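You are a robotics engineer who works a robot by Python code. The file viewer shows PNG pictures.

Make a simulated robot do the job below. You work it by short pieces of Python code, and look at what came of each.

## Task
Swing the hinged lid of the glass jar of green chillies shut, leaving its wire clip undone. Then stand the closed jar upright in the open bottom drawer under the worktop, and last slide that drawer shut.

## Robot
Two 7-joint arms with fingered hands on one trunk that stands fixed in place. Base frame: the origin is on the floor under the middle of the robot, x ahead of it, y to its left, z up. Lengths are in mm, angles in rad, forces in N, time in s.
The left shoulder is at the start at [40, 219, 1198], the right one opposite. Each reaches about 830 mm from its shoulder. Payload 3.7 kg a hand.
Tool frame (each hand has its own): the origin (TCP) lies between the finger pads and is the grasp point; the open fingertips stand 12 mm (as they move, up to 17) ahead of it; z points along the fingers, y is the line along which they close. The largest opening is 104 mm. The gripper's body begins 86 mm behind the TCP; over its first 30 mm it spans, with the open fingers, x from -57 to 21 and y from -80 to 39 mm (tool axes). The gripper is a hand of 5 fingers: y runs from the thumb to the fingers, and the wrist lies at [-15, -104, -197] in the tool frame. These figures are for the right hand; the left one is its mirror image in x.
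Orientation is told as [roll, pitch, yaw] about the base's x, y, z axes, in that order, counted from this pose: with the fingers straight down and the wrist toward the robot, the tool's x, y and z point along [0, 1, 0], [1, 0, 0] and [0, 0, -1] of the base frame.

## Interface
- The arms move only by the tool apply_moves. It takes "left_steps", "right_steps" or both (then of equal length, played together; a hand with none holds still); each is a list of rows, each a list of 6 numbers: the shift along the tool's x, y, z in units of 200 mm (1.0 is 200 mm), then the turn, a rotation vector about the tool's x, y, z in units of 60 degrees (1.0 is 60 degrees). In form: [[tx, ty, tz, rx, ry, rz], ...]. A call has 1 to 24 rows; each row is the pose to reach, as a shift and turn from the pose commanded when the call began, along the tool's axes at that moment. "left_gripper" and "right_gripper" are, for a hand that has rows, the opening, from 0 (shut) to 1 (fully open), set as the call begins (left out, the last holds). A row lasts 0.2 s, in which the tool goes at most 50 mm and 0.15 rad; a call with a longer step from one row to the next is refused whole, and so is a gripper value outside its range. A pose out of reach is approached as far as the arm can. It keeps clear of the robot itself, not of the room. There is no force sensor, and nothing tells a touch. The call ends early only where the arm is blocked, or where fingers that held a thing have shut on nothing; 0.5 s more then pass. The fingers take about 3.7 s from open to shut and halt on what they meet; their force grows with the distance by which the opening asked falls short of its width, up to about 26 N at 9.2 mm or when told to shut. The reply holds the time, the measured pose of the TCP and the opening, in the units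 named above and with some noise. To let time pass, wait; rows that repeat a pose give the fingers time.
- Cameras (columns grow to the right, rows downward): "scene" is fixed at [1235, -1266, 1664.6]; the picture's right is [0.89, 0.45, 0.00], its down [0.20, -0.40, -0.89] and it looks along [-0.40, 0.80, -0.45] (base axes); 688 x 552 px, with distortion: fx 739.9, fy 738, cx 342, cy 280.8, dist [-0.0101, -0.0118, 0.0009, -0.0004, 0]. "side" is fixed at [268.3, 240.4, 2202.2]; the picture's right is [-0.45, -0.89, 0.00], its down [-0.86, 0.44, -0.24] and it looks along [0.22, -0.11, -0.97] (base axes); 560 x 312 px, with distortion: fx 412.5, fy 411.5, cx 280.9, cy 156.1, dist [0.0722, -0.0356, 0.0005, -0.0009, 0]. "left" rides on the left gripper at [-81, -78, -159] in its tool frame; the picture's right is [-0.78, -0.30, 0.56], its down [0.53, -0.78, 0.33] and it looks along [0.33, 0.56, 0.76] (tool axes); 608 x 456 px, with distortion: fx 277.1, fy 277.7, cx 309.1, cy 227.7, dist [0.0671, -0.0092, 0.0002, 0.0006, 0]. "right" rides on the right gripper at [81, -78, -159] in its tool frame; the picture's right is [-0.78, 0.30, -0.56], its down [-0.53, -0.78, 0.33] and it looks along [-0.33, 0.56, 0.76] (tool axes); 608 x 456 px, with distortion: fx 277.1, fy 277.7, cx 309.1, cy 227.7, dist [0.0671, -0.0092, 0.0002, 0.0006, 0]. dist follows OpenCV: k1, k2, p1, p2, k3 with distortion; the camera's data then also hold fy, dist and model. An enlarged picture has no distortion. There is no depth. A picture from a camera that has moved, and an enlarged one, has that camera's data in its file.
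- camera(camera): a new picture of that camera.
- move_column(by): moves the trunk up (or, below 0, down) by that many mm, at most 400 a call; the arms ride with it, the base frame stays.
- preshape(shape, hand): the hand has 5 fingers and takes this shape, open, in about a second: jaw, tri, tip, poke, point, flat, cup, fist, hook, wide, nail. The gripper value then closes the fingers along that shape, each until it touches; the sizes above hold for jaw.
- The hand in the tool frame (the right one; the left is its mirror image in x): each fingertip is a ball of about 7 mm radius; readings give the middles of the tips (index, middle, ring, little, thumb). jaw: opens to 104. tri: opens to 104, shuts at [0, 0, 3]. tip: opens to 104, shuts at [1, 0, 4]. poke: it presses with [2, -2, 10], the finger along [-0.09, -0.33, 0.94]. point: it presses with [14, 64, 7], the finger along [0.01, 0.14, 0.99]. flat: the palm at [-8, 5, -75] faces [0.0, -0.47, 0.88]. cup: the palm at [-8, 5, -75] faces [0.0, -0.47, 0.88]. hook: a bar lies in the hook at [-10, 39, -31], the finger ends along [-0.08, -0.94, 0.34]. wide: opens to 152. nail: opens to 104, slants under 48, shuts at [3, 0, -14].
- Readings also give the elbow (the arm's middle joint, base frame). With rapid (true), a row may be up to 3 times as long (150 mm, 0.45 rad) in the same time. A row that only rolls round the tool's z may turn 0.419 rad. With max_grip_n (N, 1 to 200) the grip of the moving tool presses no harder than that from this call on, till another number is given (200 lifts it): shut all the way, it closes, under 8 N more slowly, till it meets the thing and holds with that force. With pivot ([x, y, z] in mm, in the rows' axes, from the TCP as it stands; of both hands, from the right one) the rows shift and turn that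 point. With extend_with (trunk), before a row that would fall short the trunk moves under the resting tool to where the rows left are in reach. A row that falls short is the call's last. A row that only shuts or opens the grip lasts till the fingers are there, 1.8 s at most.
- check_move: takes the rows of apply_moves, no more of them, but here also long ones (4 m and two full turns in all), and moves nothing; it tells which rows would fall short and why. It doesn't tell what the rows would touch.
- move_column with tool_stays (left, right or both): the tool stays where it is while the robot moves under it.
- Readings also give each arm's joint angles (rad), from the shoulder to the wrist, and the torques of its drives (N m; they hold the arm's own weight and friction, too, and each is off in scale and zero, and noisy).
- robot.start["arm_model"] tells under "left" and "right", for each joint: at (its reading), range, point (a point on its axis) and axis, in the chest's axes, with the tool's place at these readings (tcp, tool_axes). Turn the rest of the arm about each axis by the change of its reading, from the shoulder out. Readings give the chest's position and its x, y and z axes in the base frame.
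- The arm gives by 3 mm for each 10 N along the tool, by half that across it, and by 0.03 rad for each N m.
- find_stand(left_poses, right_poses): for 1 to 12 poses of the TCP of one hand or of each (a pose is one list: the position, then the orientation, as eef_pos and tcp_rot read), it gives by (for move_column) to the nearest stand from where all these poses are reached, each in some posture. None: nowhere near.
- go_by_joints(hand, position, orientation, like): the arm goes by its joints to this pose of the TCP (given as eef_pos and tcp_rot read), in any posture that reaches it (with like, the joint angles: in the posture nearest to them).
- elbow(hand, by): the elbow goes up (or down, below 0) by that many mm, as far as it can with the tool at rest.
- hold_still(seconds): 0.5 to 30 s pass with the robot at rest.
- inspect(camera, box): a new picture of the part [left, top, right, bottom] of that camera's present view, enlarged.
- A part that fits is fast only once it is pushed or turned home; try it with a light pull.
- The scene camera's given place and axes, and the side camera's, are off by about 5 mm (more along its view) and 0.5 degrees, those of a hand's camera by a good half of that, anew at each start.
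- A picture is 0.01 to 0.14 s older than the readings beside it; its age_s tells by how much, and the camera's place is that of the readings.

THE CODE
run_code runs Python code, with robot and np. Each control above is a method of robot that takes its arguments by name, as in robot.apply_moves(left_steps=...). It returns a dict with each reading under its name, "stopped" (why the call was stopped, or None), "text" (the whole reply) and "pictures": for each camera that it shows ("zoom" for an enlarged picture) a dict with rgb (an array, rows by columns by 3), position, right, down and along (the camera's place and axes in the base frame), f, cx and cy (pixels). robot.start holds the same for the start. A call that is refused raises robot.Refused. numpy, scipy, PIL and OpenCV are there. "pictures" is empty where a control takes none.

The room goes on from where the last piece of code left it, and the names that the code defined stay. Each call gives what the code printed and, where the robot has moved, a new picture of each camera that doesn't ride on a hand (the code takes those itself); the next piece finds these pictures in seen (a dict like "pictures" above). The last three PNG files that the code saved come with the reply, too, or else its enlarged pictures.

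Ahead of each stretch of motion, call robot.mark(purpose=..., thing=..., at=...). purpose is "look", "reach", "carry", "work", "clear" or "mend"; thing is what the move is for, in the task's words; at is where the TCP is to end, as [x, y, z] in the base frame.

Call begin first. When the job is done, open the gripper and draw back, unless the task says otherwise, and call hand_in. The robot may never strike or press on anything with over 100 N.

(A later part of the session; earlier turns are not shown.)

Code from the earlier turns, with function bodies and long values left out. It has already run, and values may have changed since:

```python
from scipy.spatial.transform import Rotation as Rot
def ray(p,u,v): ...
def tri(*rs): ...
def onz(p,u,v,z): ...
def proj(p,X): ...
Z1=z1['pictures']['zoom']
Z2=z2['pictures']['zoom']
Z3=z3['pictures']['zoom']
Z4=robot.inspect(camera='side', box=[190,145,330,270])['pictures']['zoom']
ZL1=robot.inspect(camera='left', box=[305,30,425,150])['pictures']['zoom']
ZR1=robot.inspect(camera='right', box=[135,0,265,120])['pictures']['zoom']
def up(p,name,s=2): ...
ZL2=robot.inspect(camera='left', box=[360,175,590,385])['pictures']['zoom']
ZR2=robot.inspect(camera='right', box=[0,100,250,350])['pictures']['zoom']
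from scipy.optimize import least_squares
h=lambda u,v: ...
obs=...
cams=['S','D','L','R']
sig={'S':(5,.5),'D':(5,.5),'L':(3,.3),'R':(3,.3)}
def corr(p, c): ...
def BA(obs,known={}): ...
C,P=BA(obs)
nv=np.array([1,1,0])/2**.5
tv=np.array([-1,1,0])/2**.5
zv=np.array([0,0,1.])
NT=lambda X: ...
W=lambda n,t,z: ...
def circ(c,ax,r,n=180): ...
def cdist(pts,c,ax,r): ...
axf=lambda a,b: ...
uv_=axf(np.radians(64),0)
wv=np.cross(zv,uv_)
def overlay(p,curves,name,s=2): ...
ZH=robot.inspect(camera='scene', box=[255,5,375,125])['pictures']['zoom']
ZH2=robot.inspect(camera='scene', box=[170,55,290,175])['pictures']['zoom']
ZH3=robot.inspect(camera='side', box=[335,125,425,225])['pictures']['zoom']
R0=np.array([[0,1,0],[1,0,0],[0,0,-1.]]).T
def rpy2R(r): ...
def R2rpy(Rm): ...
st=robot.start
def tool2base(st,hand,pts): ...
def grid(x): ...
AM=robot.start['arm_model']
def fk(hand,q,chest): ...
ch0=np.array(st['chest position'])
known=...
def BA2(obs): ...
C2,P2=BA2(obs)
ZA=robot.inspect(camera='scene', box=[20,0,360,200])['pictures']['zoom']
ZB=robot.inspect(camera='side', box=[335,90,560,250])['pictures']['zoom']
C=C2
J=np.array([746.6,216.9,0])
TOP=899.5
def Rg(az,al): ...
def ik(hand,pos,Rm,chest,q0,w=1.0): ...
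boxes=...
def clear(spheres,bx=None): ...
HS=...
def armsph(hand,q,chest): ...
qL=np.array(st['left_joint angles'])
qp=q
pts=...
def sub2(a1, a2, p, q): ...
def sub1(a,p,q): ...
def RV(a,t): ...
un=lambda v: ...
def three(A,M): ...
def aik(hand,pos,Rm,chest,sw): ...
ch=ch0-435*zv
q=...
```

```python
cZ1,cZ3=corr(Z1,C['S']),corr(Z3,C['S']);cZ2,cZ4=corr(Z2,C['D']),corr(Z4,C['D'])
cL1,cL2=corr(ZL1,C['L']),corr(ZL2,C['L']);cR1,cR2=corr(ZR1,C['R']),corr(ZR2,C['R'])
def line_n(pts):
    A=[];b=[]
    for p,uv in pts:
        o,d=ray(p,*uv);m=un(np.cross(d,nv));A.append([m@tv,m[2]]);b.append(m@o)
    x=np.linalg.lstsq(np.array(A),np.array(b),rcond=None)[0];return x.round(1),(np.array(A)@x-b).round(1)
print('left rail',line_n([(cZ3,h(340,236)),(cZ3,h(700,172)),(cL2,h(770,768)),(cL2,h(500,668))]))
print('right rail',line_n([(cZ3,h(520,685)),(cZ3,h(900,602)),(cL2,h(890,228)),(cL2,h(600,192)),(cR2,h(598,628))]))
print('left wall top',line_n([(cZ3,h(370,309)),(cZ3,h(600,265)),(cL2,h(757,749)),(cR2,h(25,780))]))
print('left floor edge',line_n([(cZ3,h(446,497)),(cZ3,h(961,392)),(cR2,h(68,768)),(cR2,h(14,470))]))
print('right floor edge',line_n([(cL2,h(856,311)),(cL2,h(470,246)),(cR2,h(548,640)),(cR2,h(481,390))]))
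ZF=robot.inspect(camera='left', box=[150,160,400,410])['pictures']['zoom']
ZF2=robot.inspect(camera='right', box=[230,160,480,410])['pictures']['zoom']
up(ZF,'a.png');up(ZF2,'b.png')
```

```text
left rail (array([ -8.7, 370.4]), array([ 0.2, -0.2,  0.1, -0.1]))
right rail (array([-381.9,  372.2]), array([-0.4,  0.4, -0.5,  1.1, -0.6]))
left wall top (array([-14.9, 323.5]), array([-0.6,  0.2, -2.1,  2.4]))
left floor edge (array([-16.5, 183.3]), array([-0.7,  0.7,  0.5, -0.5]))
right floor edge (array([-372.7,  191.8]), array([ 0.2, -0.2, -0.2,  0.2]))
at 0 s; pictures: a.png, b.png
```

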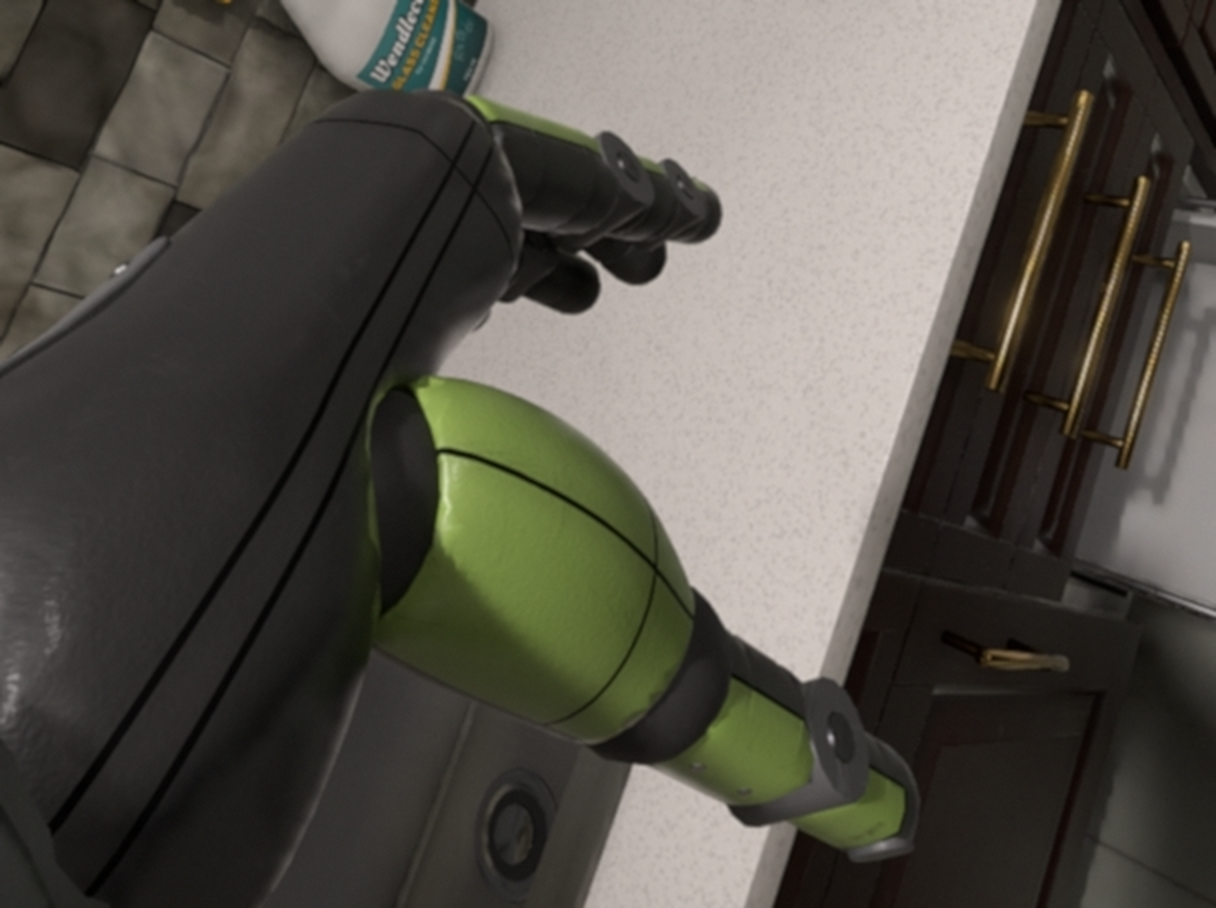

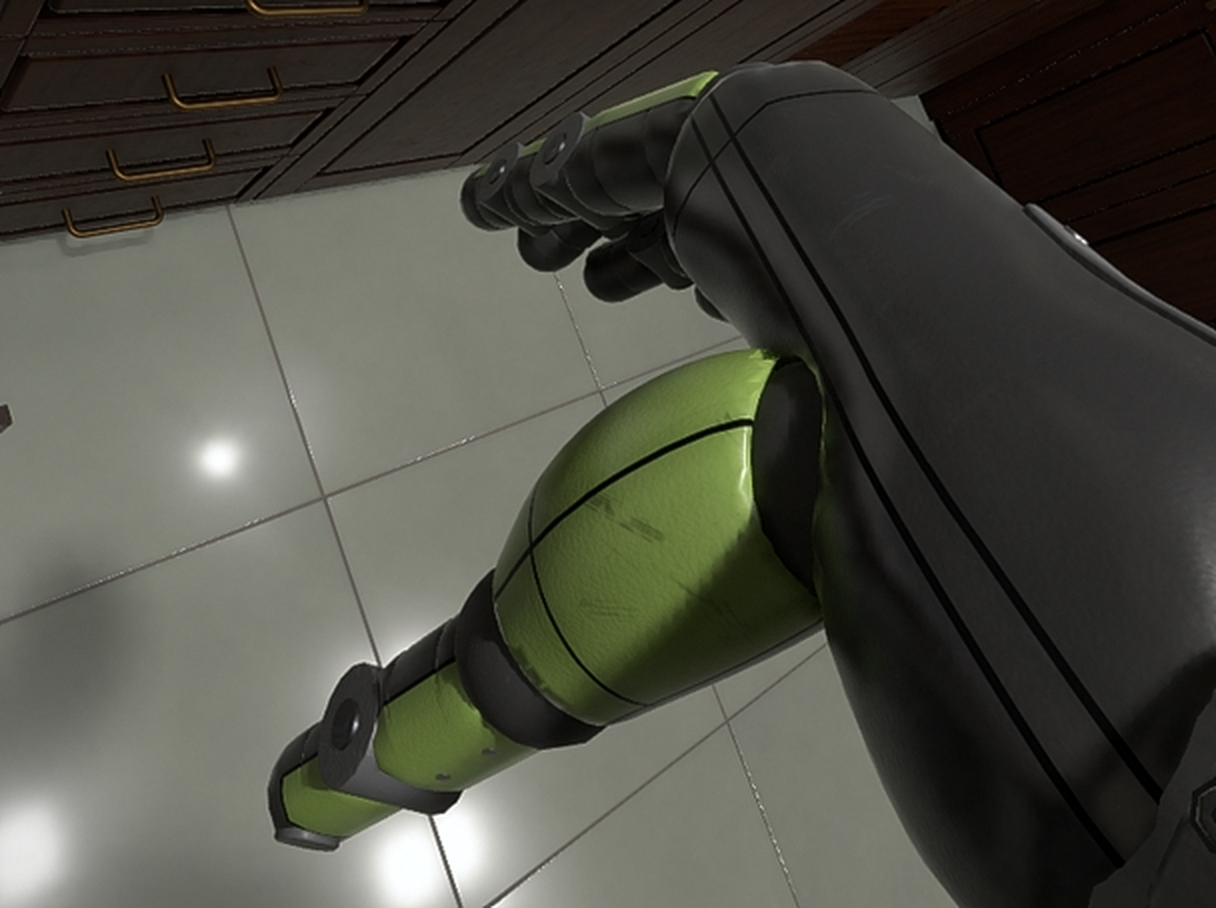

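```python
cH,cF=corr(ZH,C['S']),corr(ZF,C['L'])
Rl=rpy2R(st['left_tcp_rot']);pl=np.array(st['left_eef_pos'])
for nm,a,b in (('iPIP',(811,793),(624,162)),('iDIP',(845,887),(682,182)),('itip',(877,938),(690,212)),('tIP',(505,815),(838,738)),('tMCP',(553,697),(645,668)),('ttip',(508,881),(865,797)),('tbase',(572,535),(395,505))):
    X,e=tri(ray(cH,*h(*a)),ray(cF,*h(*b)));print(nm,((X-pl)@Rl).round(1),e)
Rr=rpy2R(st['right_tcp_rot']);pr=np.array(st['right_eef_pos']);cH2,cH3=corr(ZH2,C['S']),corr(ZH3,C['D'])
def tray(p,uv,pos,Rm,mir):
    o,d=ray(p,*uv);m=np.array([mir,1,1]);return (o-pos)@Rm*m,d@Rm*m
print('iMCP',tri(tray(cH,h(776,622),pl,Rl,1),tray(cH2,h(882,562),pr,Rr,-1)))
print('mPIP',tri(tray(cH,h(925,760),pl,Rl,1),tray(cH2,h(962,768),pr,Rr,-1),tray(cH3,h(437,108),pr,Rr,-1)))
print('mDIP',tri(tray(cH,h(930,872),pl,Rl,1),tray(cH2,h(978,902),pr,Rr,-1)))
print('rPIP',tri(tray(cH2,h(882,775),pr,Rr,-1),tray(cH3,h(493,105),pr,Rr,-1)))
boxes['lwall']=([370,-17,170],[660,-4,377]);boxes['rwall']=([370,-388,170],[660,-375,377])
def jarsph(p,az,gh):
    c=axf(np.radians(az+59),0)
    return [('jar',p+zv*(k-gh),45) for k in (45,80)]+[('clip',p+c*62+zv*(110-gh),10)]
for al in (50,55,60,65):
    res=[]
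    for az in range(-45,-86,-5):
      for n in range(470,570,10):
        for t in (-290,-300,-310):
          for sw in (25,35,45,55):
            for q in aik('left',W(n,t,248),Rg(az,al),ch,np.radians(sw))[:1]:
                if q[3]<.7 or q[2]<-2.45: continue
                res.append((clear(armsph('left',q,ch)+jarsph(W(n,t,248),az,65)),az,n,t,sw,tuple(q.round(2).tolist())))
    res.sort(reverse=True)
    print(al);[print('  ',r) for r in res[:4]]
```

```text
iPIP [-15.   43.7 -35.9] [0.7, 0.7]
iDIP [-13.   52.9 -11.6] [0.7, 0.7]
itip [-5.  58.   3.3] [0.4, 0.4]
tIP [ -8.5 -54.3 -17.9] [0.6, 0.6]
tMCP [ -2.1 -42.5 -49.7] [0.5, 0.5]
ttip [  1.5 -60.1   2.9] [0.4, 0.4]
tbase [-10.7 -30.8 -94.6] [0.3, 0.3]
iMCP (array([-11.2,  30.5, -78.6]), [0.9, 0.9])
mPIP (array([ 10.7,  64.4, -42.1]), [1.0, 0.9, 1.1])
mDIP (array([ 10. ,  65.8, -12. ]), [0.1, 0.1])
rPIP (array([ 30.2,  56.1, -44.9]), [0.3, 0.3])
50
   ((39, 'clip', 'rwall'), -50, 560, -290, 45, (1.11, 0.4, -2.38, 1.03, -0.47, -0.68, -2.54))
   ((39, 'clip', 'rwall'), -50, 550, -290, 45, (1.12, 0.4, -2.4, 1.07, -0.45, -0.71, -2.56))
   ((37, 'wrist', 'fwall'), -45, 560, -290, 55, (1.05, 0.43, -2.23, 1.05, -0.38, -0.72, -2.72))
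   ((37, 'wrist', 'fwall'), -45, 560, -290, 45, (1.12, 0.37, -2.41, 1.05, -0.32, -0.75, -2.59))
55
   ((30, 'wrist', 'fwall'), -45, 560, -290, 45, (1.07, 0.37, -2.39, 1.01, -0.45, -0.79, -2.45))
   ((30, 'wrist', 'fwall'), -45, 560, -300, 55, (1.01, 0.4, -2.22, 0.97, -0.5, -0.73, -2.56))
   ((30, 'wrist', 'fwall'), -45, 560, -300, 45, (1.07, 0.35, -2.4, 0.97, -0.43, -0.77, -2.45))
   ((29, 'clip', 'rwall'), -50, 560, -300, 45, (1.06, 0.37, -2.37, 0.94, -0.59, -0.7, -2.38))
60
   ((25, 'wrist', 'fwall'), -45, 560, -300, 45, (1.02, 0.34, -2.38, 0.91, -0.55, -0.8, -2.31))
   ((23, 'fore', 'lwall'), -45, 560, -300, 55, (0.96, 0.39, -2.2, 0.91, -0.64, -0.76, -2.4))
   ((22, 'fore', 'lwall'), -50, 560, -300, 45, (1.0, 0.36, -2.35, 0.87, -0.72, -0.74, -2.23))
   ((22, 'fore', 'lwall'), -50, 550, -300, 45, (1.01, 0.36, -2.37, 0.91, -0.69, -0.77, -2.26))
65
   ((20, 'jar', 'rwall'), -45, 560, -310, 45, (0.96, 0.29, -2.37, 0.78, -0.64, -0.82, -2.16))
   ((19, 'fore', 'lwall'), -45, 560, -310, 55, (0.91, 0.33, -2.19, 0.78, -0.75, -0.78, -2.24))
   ((19, 'clip', 'rwall'), -50, 540, -310, 45, (0.96, 0.32, -2.37, 0.83, -0.75, -0.82, -2.14))
   ((18, 'fore', 'lwall'), -50, 560, -310, 45, (0.94, 0.31, -2.34, 0.73, -0.83, -0.76, -2.06))
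at 0 s; pictures: none, as the robot has not moved
```

```python
FING={'idx':([[-11,30.5,-78.6],[-7.5,44,-36],[-6.3,53,-12],[-5.5,58.5,3]],[9,8,7.5,7]),
'mid':([[10,33,-80],[10.7,64,-42],[10.5,65,-13],[11,59,4.4]],[9,8,7.5,7]),
'ring':([[29,29,-82],[30,56,-45],[29,62,-18],[28,59.5,0]],[9,8,7.5,7]),
'lit':([[47,20,-82],[46,42,-55],[44.5,51,-35],[43,57,-19]],[9,8,7,7]),
'th':([[-10,-31,-95],[-6,-37,-72],[-2,-42.5,-50],[-.5,-54,-18],[0,-59,2]],[12,15,11,8.5,7.5]),
'palm':([[-10,-15,-98],[-10,12,-82],[15,12,-84],[45,8,-86]],[13,13,13,13])}
def fpts(k,close=0):
    Pn,r=np.array(FING[k][0],float),np.array(FING[k][1],float)
    if k!='palm': Pn[:,1]-=np.sign(Pn[-1,1])*close*(Pn[:,2]-Pn[0,2])/(Pn[-1,2]-Pn[0,2])
    s=np.linspace(0,len(r)-1,12*(len(r)-1)+1);i=np.arange(len(r))
    return np.stack([np.interp(s,i,Pn[:,j]) for j in range(3)],1),np.interp(s,i,r)
prof=np.array([[45,0],[45,79],[43.5,84],[39,91],[39,94],[40.7,96],[39,98],[40,106],[42,106],[42,109],[43.8,114],[40,117],[33,122],[0,122]],float)
PR=np.vstack([np.linspace(a,b,max(2,int(np.linalg.norm(b-a)*2))) for a,b in zip(prof[:-1],prof[1:])])
def jd(X,r,sel=None):
    q=np.stack([np.hypot(X[:,0],X[:,1]),X[:,2]],1);pr_=PR if sel is None else PR[PR[:,1]>sel]
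    d=np.linalg.norm(q[:,None]-pr_[None],axis=2)-r[:,None];i,j=np.unravel_index(d.argmin(),d.shape);return d[i,j],X[i],pr_[j]
for al in (50,55,60):
  for gh in (56,62):
    for ff in (0,4):
        M=Rg(0,al);o=np.array([-ff,0,gh]);s=''
        for k in FING:
            for c in np.arange(-6,30,.5):
                X,r=fpts(k,c);X=X@M.T+o;d,x,pj=jd(X,r)
                if d<0 or k=='palm':break
            s+=f' {k}: c{c:.1f} h{pj[1]:.0f} f{x[0]:.0f} lid{jd(X,r,105)[0]:.0f} |' if k!='palm' else f' palm {d:.0f}'
        print(al,gh,ff,s)
for az in (0,4,8,12):
    for al in (55,60):
        p=J+zv*(TOP+60)-3*axf(np.radians(az),0);w=p+Rg(az,al)@np.array([15,-104,-197])
        print(az,al,round(np.hypot(w[0]-39.5,w[1]-220)),round(w[2]),robot.find_stand(left_poses=[list(p)+list(R2rpy(Rg(az,al)))])['text'])
```

```text
50 56 0  idx: c-5.0 h79 f-18 lid5 | mid: c7.5 h45 f-4 lid24 | ring: c11.0 h35 f-18 lid39 | lit: c27.0 h35 f-42 lid52 | th: c-0.5 h79 f-25 lid6 | palm 1
50 56 4  idx: c-2.0 h79 f-21 lid7 | mid: c8.0 h45 f-8 lid27 | ring: c12.5 h35 f-22 lid42 | lit: c29.5 h35 f-46 lid55 | th: c3.5 h77 f-27 lid8 | palm 5
50 62 0  idx: c-2.0 h81 f-14 lid3 | mid: c7.5 h51 f-4 lid22 | ring: c11.0 h41 f-18 lid36 | lit: c27.0 h41 f-42 lid48 | th: c1.0 h79 f-21 lid4 | palm 3
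50 62 4  idx: c-0.5 h79 f-16 lid5 | mid: c8.0 h51 f-8 lid26 | ring: c12.5 h41 f-22 lid39 | lit: c29.5 h41 f-46 lid51 | th: c3.5 h79 f-23 lid7 | palm 7
55 56 0  idx: c-4.0 h79 f-22 lid9 | mid: c7.5 h44 f-3 lid29 | ring: c10.5 h33 f-16 lid44 | lit: c24.5 h32 f-40 lid58 | th: c1.5 h76 f-27 lid9 | palm 6
55 56 4  idx: c-1.0 h79 f-24 lid11 | mid: c7.5 h44 f-7 lid32 | ring: c12.0 h33 f-20 lid47 | lit: c29.5 h32 f-44 lid60 | th: c4.5 h71 f-25 lid12 | palm 10
55 62 0  idx: c-2.0 h79 f-16 lid6 | mid: c7.5 h50 f-3 lid26 | ring: c10.5 h39 f-16 lid41 | lit: c24.5 h38 f-40 lid53 | th: c1.5 h79 f-23 lid8 | palm 6
55 62 4  idx: c0.0 h79 f-18 lid8 | mid: c7.5 h50 f-7 lid29 | ring: c12.0 h39 f-20 lid43 | lit: c29.5 h38 f-44 lid55 | th: c4.5 h77 f-25 lid10 | palm 10
60 56 0  idx: c-2.5 h78 f-24 lid13 | mid: c7.5 h44 f-2 lid34 | ring: c9.5 h32 f-14 lid49 | lit: c21.5 h28 f-38 lid63 | th: c2.5 h71 f-24 lid14 | palm 12
60 56 4  idx: c0.5 h75 f-23 lid15 | mid: c7.5 h44 f-6 lid37 | ring: c11.0 h32 f-18 lid52 | lit: c26.5 h28 f-42 lid65 | th: c5.0 h63 f-15 lid16 | palm 15
60 62 0  idx: c-1.5 h79 f-17 lid9 | mid: c7.5 h50 f-2 lid31 | ring: c9.5 h38 f-14 lid45 | lit: c21.5 h34 f-38 lid58 | th: c2.5 h77 f-24 lid11 | palm 10
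60 62 4  idx: c0.5 h79 f-21 lid12 | mid: c7.5 h50 f-6 lid33 | ring: c11.0 h38 f-18 lid48 | lit: c26.5 h34 f-42 lid60 | th: c5.0 h69 f-15 lid14 | palm 14
0 55 545 1060 by: -100.0
0 60 537 1045 by: -100.0
4 55 555 1060 by: -100.0
4 60 547 1045 by: -100.0
8 55 565 1060 by: -100.0
8 60 558 1045 by: -100.0
12 55 577 1060 by: -100.0
12 60 570 1045 by: -100.0
at 0 s; pictures: scene, side
```

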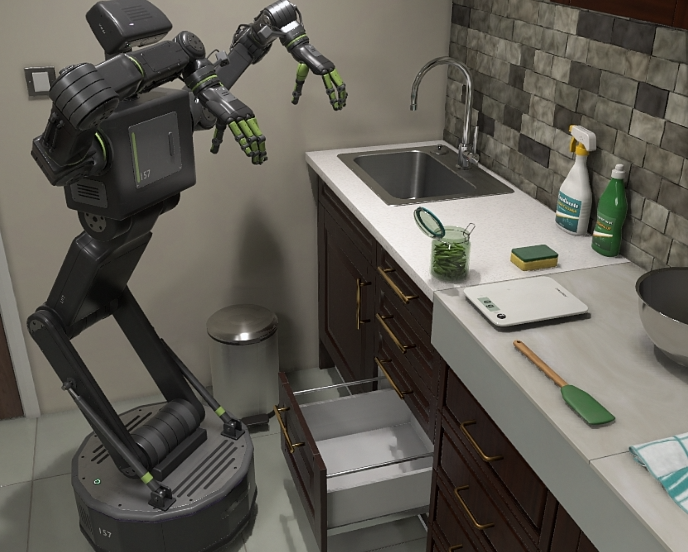

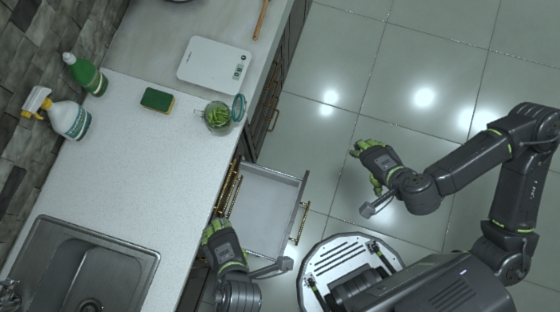

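```python
from scipy.spatial.transform import Slerp, RotationSpline
from scipy.interpolate import CubicSpline, PchipInterpolator
HG=J+uv_*-46.2+zv*1005
TH=np.array([0.5,-59.5,2.5])
def lidpt(th,a,b,w=0):
    t=np.radians(th);return HG+uv_*(a*np.cos(t)-b*np.sin(t))+zv*(a*np.sin(t)+b*np.cos(t))+wv*w
def lidR(th): k=np.clip(th/117,0,1);return Rg(10+10*k,62+10*k)
def lidpose(th,b=23.5,a=60):
    M=lidR(th);return lidpt(th,a,b)-M@TH,M
lp=np.vstack([np.linspace(a,b,25) for a,b in zip([[0,0],[42,0],[43.8,8],[40,11],[33,16]],[[42,0],[43.8,8],[40,11],[33,16],[0,16]])])
def liddist(th,X,r):
    c=lidpt(th,46.2,0);nrm=lidpt(th,46.2,1)-c;b=(X-c)@nrm;rr=np.linalg.norm(X-c-np.outer(b,nrm),axis=1)
    return np.linalg.norm(np.stack([rr,b],1)[:,None]-lp[None],axis=2).min(1)-r
ch1=ch0-100*zv
for th in (117,100,80,45,0):
    p,M=lidpose(th);o={}
    for k in FING:
        X,r=fpts(k);d=liddist(th,X@M.T+p,r);o[k]=round(d.min())
        if k=='th': o['th']=d[::12].round().tolist()
    print(th,p.round(),o,[q.round(2) for q in aik('left',p,M,ch1,np.radians(165))])
ppre,Mpre=lidpose(117,b=75,a=85)
rs=armsph('right',st['right_joint angles'],ch1)
for sw in (150,165,180):
  for q1 in aik('left',ppre,Mpre,ch1,np.radians(sw)):
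    if q1[5]<0: continue
    print(sw,q1.round(2),ppre.round())
    for s_ in np.linspace(0,1,9):
        q=qL+(q1-qL)*s_;sp=armsph('left',q,ch1);p,M,pts,_=fk('left',q,ch1)
        dr=min(np.linalg.norm(a[1]-b[1])-a[2]-b[2] for a in sp for b in rs)
        print('  ',p.round(),clear(sp),'right',round(dr),'lid',round(liddist(117,np.array([a[1] for a in sp]),np.array([a[2] for a in sp])).min()))
```

```text
117 [ 683.  187. 1049.] {'idx': 55, 'mid': 60, 'ring': 61, 'lit': 67, 'th': [62.0, 37.0, 22.0, 5.0, -0.0], 'palm': 59} [array([ 1.03, -0.19, -0.42,  1.14, -1.05, -1.7 ,  2.4 ]), array([ 1.03, -0.19, -0.42,  1.14,  2.1 ,  1.7 , -0.75])]
100 [ 691.  201. 1061.] {'idx': 57, 'mid': 64, 'ring': 64, 'lit': 67, 'th': [66.0, 41.0, 25.0, 7.0, -0.0], 'palm': 61} [array([ 1.06, -0.16, -0.39,  1.15, -1.  , -1.68,  2.34]), array([ 1.06, -0.16, -0.39,  1.15,  2.14,  1.68, -0.81])]
80 [ 701.  220. 1070.] {'idx': 59, 'mid': 68, 'ring': 69, 'lit': 68, 'th': [70.0, 44.0, 28.0, 9.0, -0.0], 'palm': 62} [array([ 1.09, -0.13, -0.36,  1.14, -0.94, -1.65,  2.28]), array([ 1.09, -0.13, -0.36,  1.14,  2.2 ,  1.65, -0.86])]
45 [ 721.  256. 1066.] {'idx': 65, 'mid': 71, 'ring': 73, 'lit': 71, 'th': [73.0, 47.0, 29.0, 11.0, 0.0], 'palm': 64} [array([ 1.12, -0.05, -0.32,  1.12, -0.83, -1.57,  2.21]), array([ 1.12, -0.05, -0.32,  1.12,  2.31,  1.57, -0.93])]
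0 [ 740.  288. 1030.] {'idx': 75, 'mid': 79, 'ring': 80, 'lit': 75, 'th': [68.0, 42.0, 26.0, 10.0, 1.0], 'palm': 65} [array([ 1.1 ,  0.02, -0.28,  1.07, -0.72, -1.46,  2.16]), array([ 1.1 ,  0.02, -0.28,  1.07,  2.42,  1.46, -0.98])]
150 [ 1.09 -0.17 -0.68  1.15  2.28  1.91 -0.65] [ 658.  136. 1048.]
   [ 340.  317. 1132.] (240, 'ring', 'top') right 155 lid 313
   [ 409.  296. 1180.] (254, 'elbow', 'top') right 232 lid 275
   [ 468.  320. 1245.] (183, 'elbow', 'top') right 291 lid 306
   [ 525.  377. 1281.] (130, 'elbow', 'top') right 322 lid 300
   [ 586.  429. 1264.] (92, 'fore', 'top') right 313 lid 284
   [ 650.  435. 1204.] (77, 'fore', 'top') right 297 lid 226
   [ 697.  376. 1131.] (98, 'fore', 'top') right 258 lid 119
   [ 704.  266. 1074.] (113, 'kn', 'top') right 145 lid 40
   [ 658.  136. 1048.] (118, 'lit', 'top') right 35 lid 33
165 [ 1.01 -0.28 -0.47  1.15  2.04  1.79 -0.73] [ 658.  136. 1048.]
   [ 340.  317. 1132.] (240, 'ring', 'top') right 155 lid 313
   [ 410.  301. 1182.] (250, 'elbow', 'top') right 233 lid 278
   [ 469.  328. 1245.] (177, 'elbow', 'top') right 300 lid 313
   [ 522.  386. 1279.] (125, 'elbow', 'top') right 323 lid 304
   [ 579.  440. 1262.] (87, 'fore', 'top') right 313 lid 291
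   [ 639.  448. 1203.] (72, 'fore', 'top') right 297 lid 235
   [ 686.  391. 1131.] (94, 'fore', 'top') right 267 lid 124
   [ 699.  277. 1074.] (112, 'kn', 'top') right 151 lid 47
   [ 658.  136. 1048.] (118, 'lit', 'top') right 30 lid 33
at 0 s; pictures: none, as the robot has not moved
```

```python
def lidR(th): k=np.clip(th/117,0,1);return Rg(9+7*k,62+10*k)
for p1,az,al in (([600,190,1070],0,68),([610,180,1060],5,70),([580,210,1070],-10,68)):
 for sw in (135,150,165):
  for q1 in aik('left',np.array(p1,float),Rg(az,al),ch1,np.radians(sw)):
    if q1[5]<0: continue
    ps=[];dr=[];dl=[]
    for s_ in np.linspace(0,1,13):
        q=qL+(q1-qL)*s_;sp=armsph('left',q,ch1);ps.append(fk('left',q,ch1)[0])
        dr.append(min(np.linalg.norm(a[1]-b[1])-a[2]-b[2] for a in sp for b in rs));dl.append(liddist(117,np.array([a[1] for a in sp]),np.array([a[2] for a in sp])).min())
    ps=np.array(ps);dev=np.linalg.norm(np.cross(ps-ps[0],un(ps[-1]-ps[0])),axis=1).max()
    print(p1,az,sw,q1.round(2),'dev',round(dev),'right',round(min(dr)),'lid',round(min(dl)))
cmd={};last=st
def meas(r,hand='left'): return np.array(r[hand+'_eef_pos']),rpy2R(r[hand+'_tcp_rot'])
def rows_of(poses,base):
    p0,M0=base
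    return [list(map(float,np.r_[(p-p0)@M0/200,Rot.from_matrix(M0.T@M).as_rotvec()/np.radians(60)])) for p,M in poses]
def path(wps,n,ease=True,base=None):
    wps=[base or cmd['left']]+list(wps);Pn=np.array([w[0] for w in wps]);Rs=Rot.from_matrix(np.array([w[1] for w in wps]))
    d=np.maximum(np.linalg.norm(np.diff(Pn,axis=0),axis=1),330*(Rs[:-1].inv()*Rs[1:]).magnitude())+1e-3
    s=np.r_[0,np.cumsum(d)];s/=s[-1];k=np.arange(1,n+1)
    v=np.minimum(1,np.minimum(k,n+1-k)/3.) if ease else np.ones(n);u=np.clip(np.cumsum(v)/v.sum(),0,1)
    return list(zip(PchipInterpolator(s,Pn)(u),Slerp(s,Rs)(u).as_matrix()))
def rep(r):
    global last;last=r;p,M=meas(r)
    print('t',r['time'],'stopped',r['stopped'],'pos',p,'NT',NT(p),'err',(p-cmd['left'][0]).round(1),np.degrees(Rot.from_matrix(M@cmd['left'][1].T).as_rotvec()).round(1),'w',r['left_gripper_width'])
    print(' q',r['left_joint angles'],'tq',r['left_joint torques'],'elbow',r['left_elbow'],'chest',r['chest position'],r['trunk travel left (down, up)'])
def go(poses,**kw):
    r=robot.apply_moves(left_steps=rows_of(poses,cmd['left']),**kw);cmd['left']=poses[-1];rep(r)
    if r['stopped'] or np.linalg.norm(meas(r)[0]-poses[-1][0])>6: print(r['text'])
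    return r
def chk(poses): print(robot.check_move(left_steps=rows_of(poses,cmd['left']))['text'])
```

```text
[600, 190, 1070] 0 135 [ 1.03  0.29 -0.78  1.86  2.76  2.   -0.86] dev 228 right 72 lid 70
[600, 190, 1070] 0 150 [ 0.9   0.13 -0.58  1.86  2.54  1.9  -1.07] dev 224 right 72 lid 70
[600, 190, 1070] 0 165 [ 0.81 -0.05 -0.41  1.86  2.34  1.76 -1.24] dev 217 right 72 lid 70
[610, 180, 1060] 5 150 [ 0.91  0.08 -0.63  1.75  2.43  1.89 -0.97] dev 224 right 44 lid 55
[610, 180, 1060] 5 165 [ 0.81 -0.09 -0.45  1.75  2.24  1.74 -1.12] dev 216 right 44 lid 57
[580, 210, 1070] -10 150 [ 0.82  0.26 -0.49  2.07  2.74  1.83 -1.15] dev 215 right 123 lid 95
[580, 210, 1070] -10 165 [ 0.73  0.06 -0.33  2.07  2.58  1.72 -1.36] dev 211 right 123 lid 95
at 0 s; pictures: none, as the robot has not moved
```

```python
res=[]
for x in (560,600,630):
 for y in (200,240,280):
  for z in (1070,1120):
   for az in (-25,-10,5):
    for al in (60,72):
     for sw in (150,165,180):
      for q1 in aik('left',np.array([x,y,z],float),Rg(az,al),ch1,np.radians(sw)):
        if q1[5]<0 or q1[4]>2.65 or q1[5]>1.85: continue
        ps=np.array([fk('left',qL+(q1-qL)*s_,ch1)[0] for s_ in np.linspace(0,1,11)])
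        dev=np.linalg.norm(np.cross(ps-ps[0],un(ps[-1]-ps[0])),axis=1).max()
        res.append((round(dev),x,y,z,az,al,sw,q1.round(2).tolist()))
res.sort()
for r in res[:14]: print(r)
print([r for r in res if r[4]==-10][:4]);print([r for r in res if r[4]==5][:4])
```

```text
(185, 560, 200, 1070, -10, 72, 180, [0.6, -0.16, -0.23, 2.15, 2.4, 1.55, -1.51])
(186, 560, 200, 1070, 5, 72, 180, [0.64, -0.25, -0.31, 1.99, 2.05, 1.61, -1.34])
(193, 560, 200, 1070, -10, 72, 165, [0.66, 0.05, -0.36, 2.15, 2.52, 1.7, -1.32])
(194, 560, 240, 1070, 5, 72, 180, [0.64, -0.18, -0.23, 2.04, 2.15, 1.59, -1.39])
(197, 600, 200, 1070, -10, 72, 180, [0.66, -0.16, -0.19, 2.0, 2.42, 1.47, -1.45])
(198, 560, 200, 1070, 5, 72, 165, [0.72, -0.05, -0.46, 1.99, 2.2, 1.81, -1.22])
(198, 560, 240, 1070, -10, 72, 180, [0.6, -0.09, -0.13, 2.18, 2.51, 1.54, -1.55])
(201, 600, 200, 1070, -10, 72, 165, [0.72, 0.05, -0.35, 2.0, 2.55, 1.61, -1.27])
(201, 600, 200, 1070, 5, 72, 180, [0.72, -0.24, -0.27, 1.83, 2.09, 1.55, -1.27])
(202, 560, 240, 1070, -10, 72, 165, [0.64, 0.13, -0.27, 2.18, 2.62, 1.67, -1.35])
(203, 560, 200, 1120, 5, 72, 180, [0.79, -0.29, -0.27, 1.96, 2.04, 1.67, -1.44])
(203, 560, 240, 1070, 5, 72, 165, [0.7, 0.03, -0.38, 2.04, 2.28, 1.77, -1.25])
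(204, 560, 280, 1070, 5, 72, 180, [0.64, -0.11, -0.14, 2.08, 2.25, 1.56, -1.43])
(206, 600, 240, 1070, 5, 72, 180, [0.71, -0.17, -0.2, 1.88, 2.17, 1.53, -1.32])
[(185, 560, 200, 1070, -10, 72, 180, [0.6, -0.16, -0.23, 2.15, 2.4, 1.55, -1.51]), (193, 560, 200, 1070, -10, 72, 165, [0.66, 0.05, -0.36, 2.15, 2.52, 1.7, -1.32]), (197, 600, 200, 1070, -10, 72, 180, [0.66, -0.16, -0.19, 2.0, 2.42, 1.47, -1.45]), (198, 560, 240, 1070, -10, 72, 180, [0.6, -0.09, -0.13, 2.18, 2.51, 1.54, -1.55])]
[(186, 560, 200, 1070, 5, 72, 180, [0.64, -0.25, -0.31, 1.99, 2.05, 1.61, -1.34]), (194, 560, 240, 1070, 5, 72, 180, [0.64, -0.18, -0.23, 2.04, 2.15, 1.59, -1.39]), (198, 560, 200, 1070, 5, 72, 165, [0.72, -0.05, -0.46, 1.99, 2.2, 1.81, -1.22]), (201, 600, 200, 1070, 5, 72, 180, [0.72, -0.24, -0.27, 1.83, 2.09, 1.55, -1.27])]
at 0 s; pictures: none, as the robot has not moved
```

```python
p1=np.array([570,200,1070.]);M1=Rg(-8,72)
q1=[q for q in aik('left',p1,M1,ch1,np.radians(168)) if q[5]>0][0]
robot.mark(purpose='reach',thing='hinged lid of the glass jar',at=[float(v) for v in lidpose(117,b=38)[0]])
r=robot.move_column(by=-100);print(r['stopped'],r['chest position'],r['left_eef_pos'])
r=robot.go_by_joints(hand='left',position=p1.tolist(),orientation=R2rpy(M1).tolist(),like=q1.tolist())
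cmd['left']=(p1,M1);rep(r)
L1=robot.camera(camera='left')['pictures']['left'];up(L1,'a.png')
```

```text
None [1.0, 1.4, 1097.8] [341.0, 316.7, 1132.2]
t 7.5 stopped None pos [ 569.6  199.1 1069.6] NT [ 543.6 -262.  1069.6] err [-0.4 -0.9 -0.4] [-0.   0.1  0. ] w 103.7
 q [2.292, 0.468, -2.346, 2.103, 0.757, -1.59, -2.7] tq [12.53, -2.67, 4.08, -2.51, -0.9, -0.81, 0.06] elbow [265.4, 347.8, 1278.9] chest [2.3, 0.7, 1097.4] [-335.0, 137.0]
at 8 s; pictures: scene, side, a.png
```

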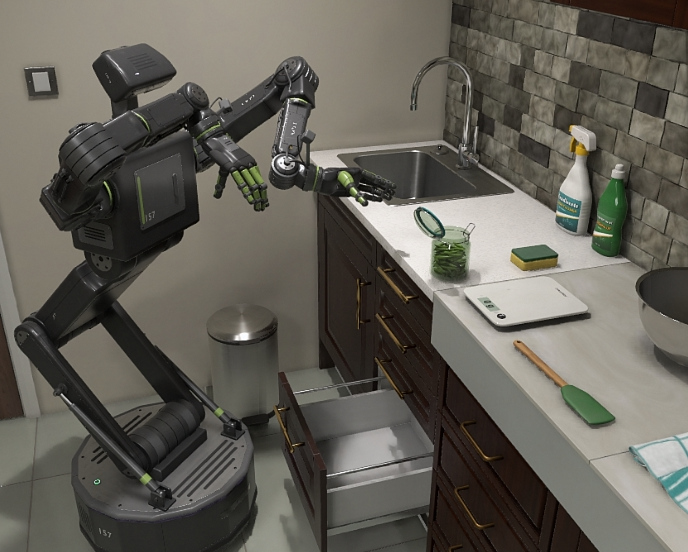

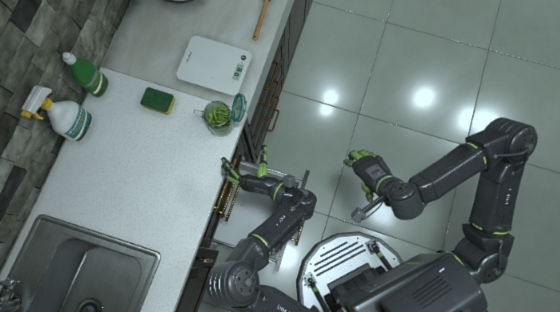

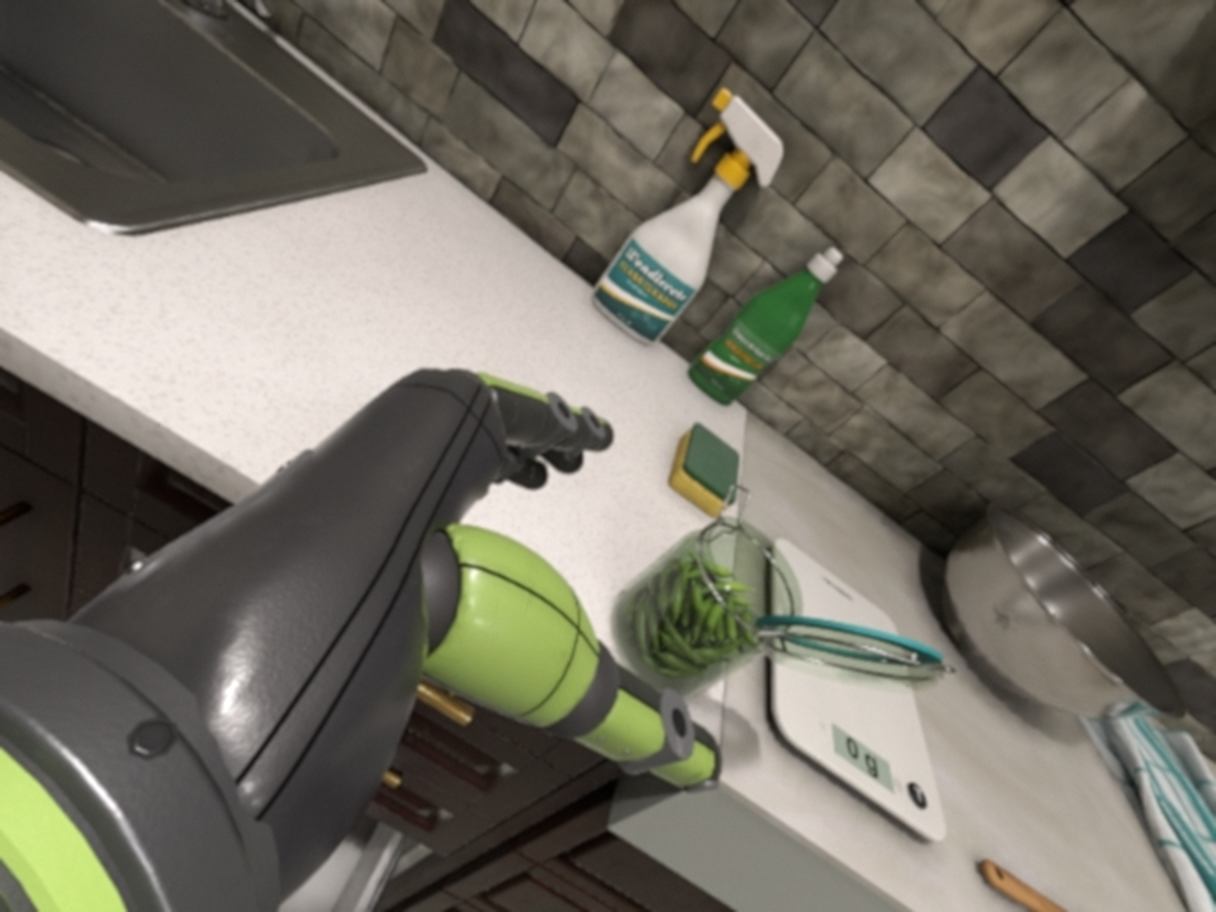

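```python
print(r['text'][:300])
rgL=np.array(AM['left']['range'])
def best(p,M,chest):
    o=[]
    for sw in range(0,110,3):
        for q in aik('left',p,M,chest,np.radians(sw)):
            if q[5]<0 and q[6]<0: o.append((round(float(np.minimum(q-rgL[:,0],rgL[:,1]-q).min()),2),sw,q.round(2).tolist()))
    return max(o) if o else None
for dz in (0,-100,-200):
  c=ch0+zv*dz
  for az in (-5,3,10):
    for al in (60,65,70,75):
        print(dz,az,al,best(J+zv*960,Rg(az,al),c))
for th in (117,80,45,0): print(th,best(*lidpose(th),ch1))
chk([lidpose(117,b=38),lidpose(100),lidpose(60),lidpose(0),(J+zv*960,Rg(8,65))])
```

```text
time: 7.5
left_eef_pos: [569.6, 199.1, 1069.6]
left_tcp_rot: [-1.255, 0.001, 1.432]
left_gripper_width: 103.7
left_shape: jaw
left_fingertips: [[-5.4, 57.4, 2.9], [11.0, 59.0, 4.9], [28.2, 60.3, 0.0], [43.0, 56.8, -19.6], [0.1, -58.3, 1.7]]
left_joint angles: [2.292, 0.468, -2.346, 2.103, 0.757, -1.
0 -5 60 (0.07, 42, [1.67, 0.15, -2.45, 1.04, 0.79, -1.08, -2.93])
0 -5 65 (0.16, 45, [1.63, 0.17, -2.41, 1.05, 0.66, -1.13, -2.83])
0 -5 70 (0.23, 51, [1.56, 0.21, -2.32, 1.05, 0.49, -1.19, -2.77])
0 -5 75 (0.29, 54, [1.51, 0.22, -2.27, 1.03, 0.37, -1.23, -2.7])
0 3 60 (0.04, 39, [1.64, 0.05, -2.49, 0.89, 0.96, -1.15, -2.96])
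0 3 65 (0.13, 45, [1.58, 0.08, -2.4, 0.91, 0.78, -1.21, -2.87])
0 3 70 (0.21, 48, [1.54, 0.1, -2.36, 0.9, 0.66, -1.26, -2.79])
0 3 75 (0.27, 54, [1.47, 0.12, -2.27, 0.89, 0.49, -1.3, -2.73])
0 10 60 None
0 10 65 (0.08, 42, [1.54, -0.02, -2.45, 0.72, 0.93, -1.26, -2.92])
0 10 70 (0.16, 48, [1.49, 0.0, -2.35, 0.72, 0.76, -1.31, -2.85])
0 10 75 (0.23, 51, [1.44, 0.0, -2.31, 0.69, 0.64, -1.34, -2.77])
-100 -5 60 None
-100 -5 65 (0.08, 39, [1.89, 0.18, -2.48, 1.2, 0.84, -1.12, -2.91])
-100 -5 70 (0.16, 45, [1.83, 0.23, -2.4, 1.22, 0.68, -1.19, -2.84])
-100 -5 75 (0.22, 51, [1.76, 0.27, -2.3, 1.23, 0.52, -1.26, -2.78])
-100 3 60 None
-100 3 65 (0.06, 39, [1.84, 0.1, -2.46, 1.07, 0.96, -1.23, -2.95])
-100 3 70 (0.14, 42, [1.81, 0.13, -2.42, 1.09, 0.83, -1.27, -2.85])
-100 3 75 (0.21, 48, [1.74, 0.16, -2.33, 1.1, 0.66, -1.34, -2.79])
-100 10 60 None
-100 10 65 (0.03, 36, [1.81, 0.01, -2.5, 0.92, 1.09, -1.29, -2.98])
-100 10 70 (0.11, 42, [1.76, 0.05, -2.41, 0.94, 0.92, -1.35, -2.89])
-100 10 75 (0.19, 45, [1.71, 0.06, -2.37, 0.95, 0.79, -1.4, -2.81])
-200 -5 60 None
-200 -5 65 None
-200 -5 70 (0.06, 36, [2.08, 0.19, -2.51, 1.26, 0.92, -1.11, -2.94])
-200 -5 75 (0.14, 42, [2.02, 0.24, -2.42, 1.29, 0.75, -1.19, -2.86])
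-200 3 60 None
-200 3 65 None
-200 3 70 (0.04, 33, [2.05, 0.09, -2.53, 1.14, 1.06, -1.21, -2.96])
-200 3 75 (0.12, 39, [2.0, 0.14, -2.44, 1.17, 0.89, -1.28, -2.88])
-200 10 60 None
-200 10 65 None
-200 10 70 (0.01, 30, [2.0, 0.0, -2.56, 0.99, 1.18, -1.29, -2.99])
-200 10 75 (0.1, 36, [1.96, 0.04, -2.47, 1.02, 1.0, -1.36, -2.91])
117 (0.17, 39, [2.0, 0.03, -2.39, 1.21, 1.08, -1.6, -2.83])
80 (0.07, 33, [2.09, 0.06, -2.5, 1.19, 1.18, -1.44, -2.93])
45 None
0 None
left hand would fall short: row 4 (row 4: joint 3, 7 at its end (1 is at the shoulder); short by 43.0 mm and 0.07 rad; another posture of the arm reaches the last pose; with extend_with the robot looks for a place from which the rows are in reach)
left fingertips at the last pose, as now bent (base frame): [[744.0, 275.0, 964.0], [737.0, 275.0, 948.0], [727.0, 275.0, 935.0], [704.0, 268.0, 929.0], [757.0, 159.0, 959.0]]
at 8 s; pictures: scene, side
```

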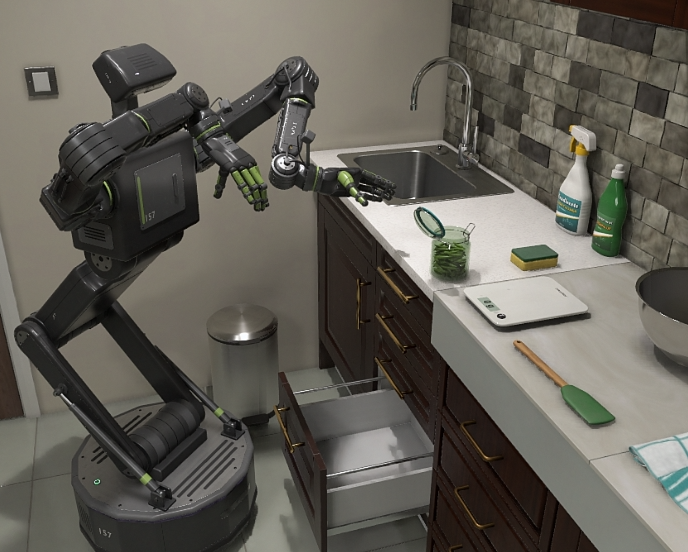

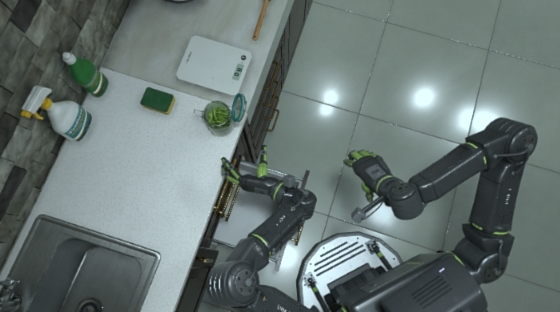

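```python
def lidR(th): k=np.clip(th/117,0,1);return Rg(6+9*k,76)
for th in (117,100,80,60,45,20,0):
    p,M=lidpose(th);o={}
    for k in FING:
        X,r_=fpts(k);d=liddist(th,X@M.T+p,r_);o[k]=round(d.min())
        if k=='th': o['th']=d[::12].round().tolist()
    b=best(p,M,ch1);sp=armsph('left',b[2],ch1)
    print(th,b,o,'right',round(min(np.linalg.norm(a[1]-c[1])-a[2]-c[2] for a in sp for c in rs)))
appr=path([lidpose(117,b=55,a=68),lidpose(117,b=34)],9)
arc=[lidpose(117,b=28),lidpose(117,b=23.5)]+[lidpose(t) for t in (113,108,103,97,91,85,78,72)]
chk(appr+arc)
chk([lidpose(117,b=34)]+[lidpose(t) for t in range(110,-1,-10)])
ZJ=robot.inspect(camera='left', box=[295,225,495,375])['pictures']['zoom']
def jarcurves(th=117,J_=None):
    J_=J if J_ is None else J_
    c=lidpt(th,46.2,8);nrm=lidpt(th,46.2,9)-c
    return [circ(J_+zv*TOP,zv,44,70),circ(J_+zv*995.6,zv,39.4,70),circ(c,nrm,42.5,70),np.array([P2['clipA'],P2['clipB'],P2['hook']])]
overlay(corr(ZJ,C['L']),jarcurves(),'a.png')
```

```text
117 (0.21, 45, [1.95, 0.07, -2.31, 1.24, 0.93, -1.66, -2.79]) {'idx': 54, 'mid': 60, 'ring': 61, 'lit': 65, 'th': [61.0, 35.0, 21.0, 4.0, -0.0], 'palm': 57} right 80
100 (0.2, 42, [2.0, 0.09, -2.36, 1.25, 0.95, -1.59, -2.8]) {'idx': 56, 'mid': 66, 'ring': 65, 'lit': 66, 'th': [64.0, 39.0, 23.0, 6.0, -0.0], 'palm': 58} right 93
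80 (0.17, 42, [2.02, 0.14, -2.37, 1.25, 0.92, -1.53, -2.83]) {'idx': 59, 'mid': 71, 'ring': 70, 'lit': 67, 'th': [66.0, 41.0, 25.0, 8.0, -0.0], 'palm': 59} right 114
60 (0.16, 42, [2.02, 0.18, -2.4, 1.25, 0.89, -1.46, -2.84]) {'idx': 61, 'mid': 72, 'ring': 71, 'lit': 68, 'th': [67.0, 42.0, 25.0, 8.0, 0.0], 'palm': 59} right 136
45 (0.15, 42, [2.01, 0.21, -2.41, 1.24, 0.86, -1.41, -2.85]) {'idx': 64, 'mid': 72, 'ring': 72, 'lit': 69, 'th': [66.0, 41.0, 24.0, 8.0, 0.0], 'palm': 59} right 153
20 (0.14, 45, [1.96, 0.27, -2.39, 1.22, 0.77, -1.35, -2.86]) {'idx': 68, 'mid': 76, 'ring': 75, 'lit': 71, 'th': [63.0, 38.0, 21.0, 7.0, 1.0], 'palm': 60} right 179
0 (0.16, 45, [1.92, 0.29, -2.4, 1.2, 0.72, -1.3, -2.83]) {'idx': 74, 'mid': 80, 'ring': 77, 'lit': 73, 'th': [58.0, 34.0, 18.0, 5.0, 1.0], 'palm': 61} right 189
every row is in reach
left fingertips at the last pose, as now bent (base frame): [[703.0, 288.0, 1075.0], [700.0, 288.0, 1059.0], [692.0, 287.0, 1043.0], [671.0, 280.0, 1033.0], [724.0, 172.0, 1070.0]]
every row is in reach
left fingertips at the last pose, as now bent (base frame): [[742.0, 346.0, 1035.0], [739.0, 347.0, 1018.0], [731.0, 347.0, 1002.0], [709.0, 342.0, 993.0], [752.0, 230.0, 1029.0]]
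at 8 s; pictures: scene, side, a.png
```

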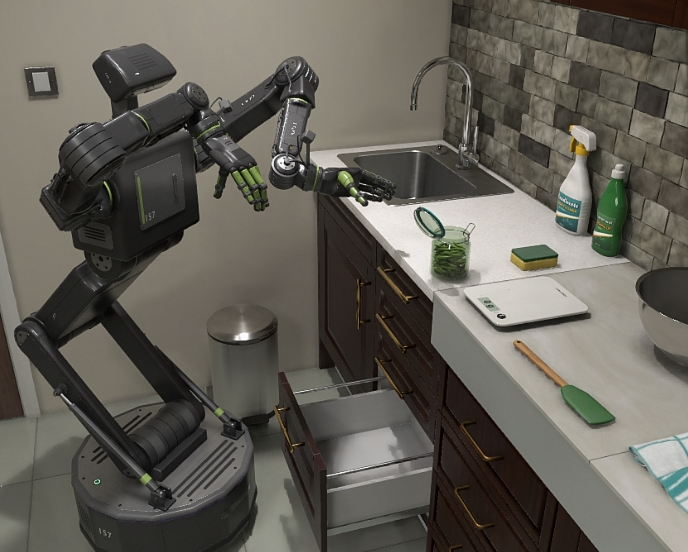

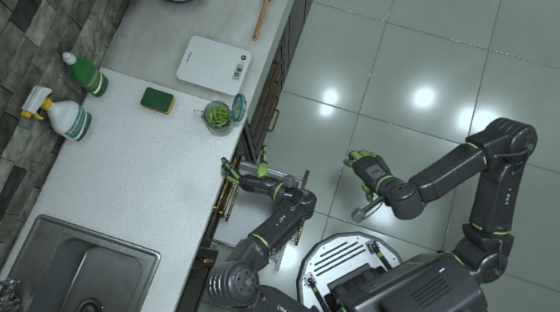

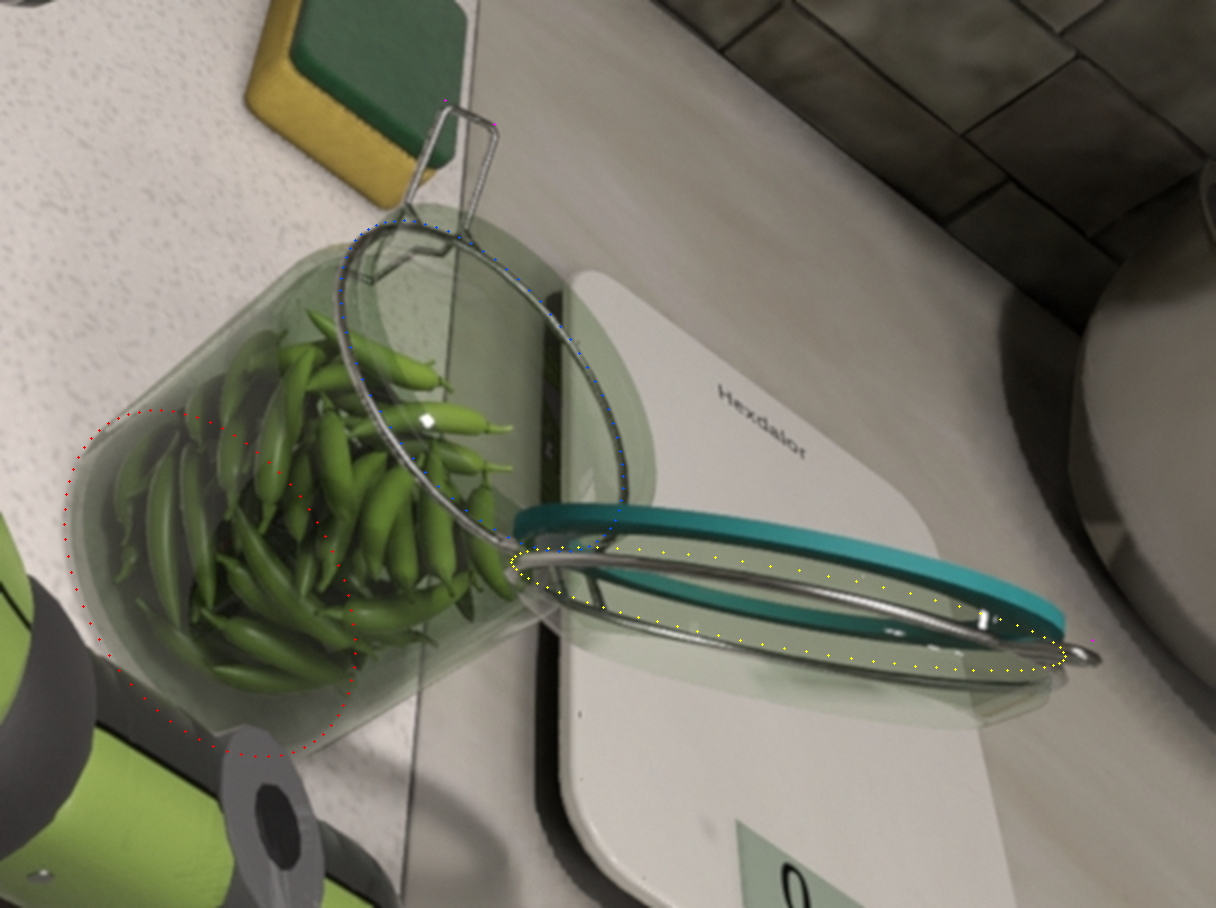

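```python
robot.mark(purpose='reach',thing='hinged lid of the glass jar',at=appr[-1][0].tolist())
r=go(appr)
if not r['stopped'] and np.linalg.norm(meas(r)[0]-appr[-1][0])<4:
    robot.mark(purpose='work',thing='hinged lid of the glass jar',at=lidpose(0)[0].tolist())
    r=go(arc)
ZS=robot.inspect(camera='scene', box=[385,170,505,290])['pictures']['zoom']
overlay(corr(ZS,C['S']),jarcurves(72),'a.png')
L2=robot.camera(camera='left')['pictures']['left'];up(L2,'b.png')
```

```text
t 9.7 stopped None pos [ 684.2  181.3 1044. ] NT [ 612.  -355.6 1044. ] err [ 0.7  0.8 -0.1] [0.1 0.1 0.1] w 103.7
 q [1.925, 0.084, -2.251, 1.257, 0.883, -1.717, -2.798] tq [17.46, 0.33, 2.94, -3.12, -1.09, -0.61, 0.13] elbow [343.5, 230.6, 1198.6] chest [2.6, 0.3, 1097.5] [-335.0, 137.0]
t 12.0 stopped None pos [ 710.4  228.6 1070.6] NT [ 664.  -340.7 1070.6] err [-0.1 -1.2  0.2] [ 0.1 -0.3 -0. ] w 97.3
 q [1.95, 0.229, -2.22, 1.267, 0.768, -1.59, -2.902] tq [16.7, -0.57, 3.39, -2.85, -1.16, -0.51, 0.14] elbow [335.2, 277.5, 1201.1] chest [3.2, -1.0, 1096.5] [-335.0, 137.0]
at 13 s; pictures: scene, side, a.png, b.png
```

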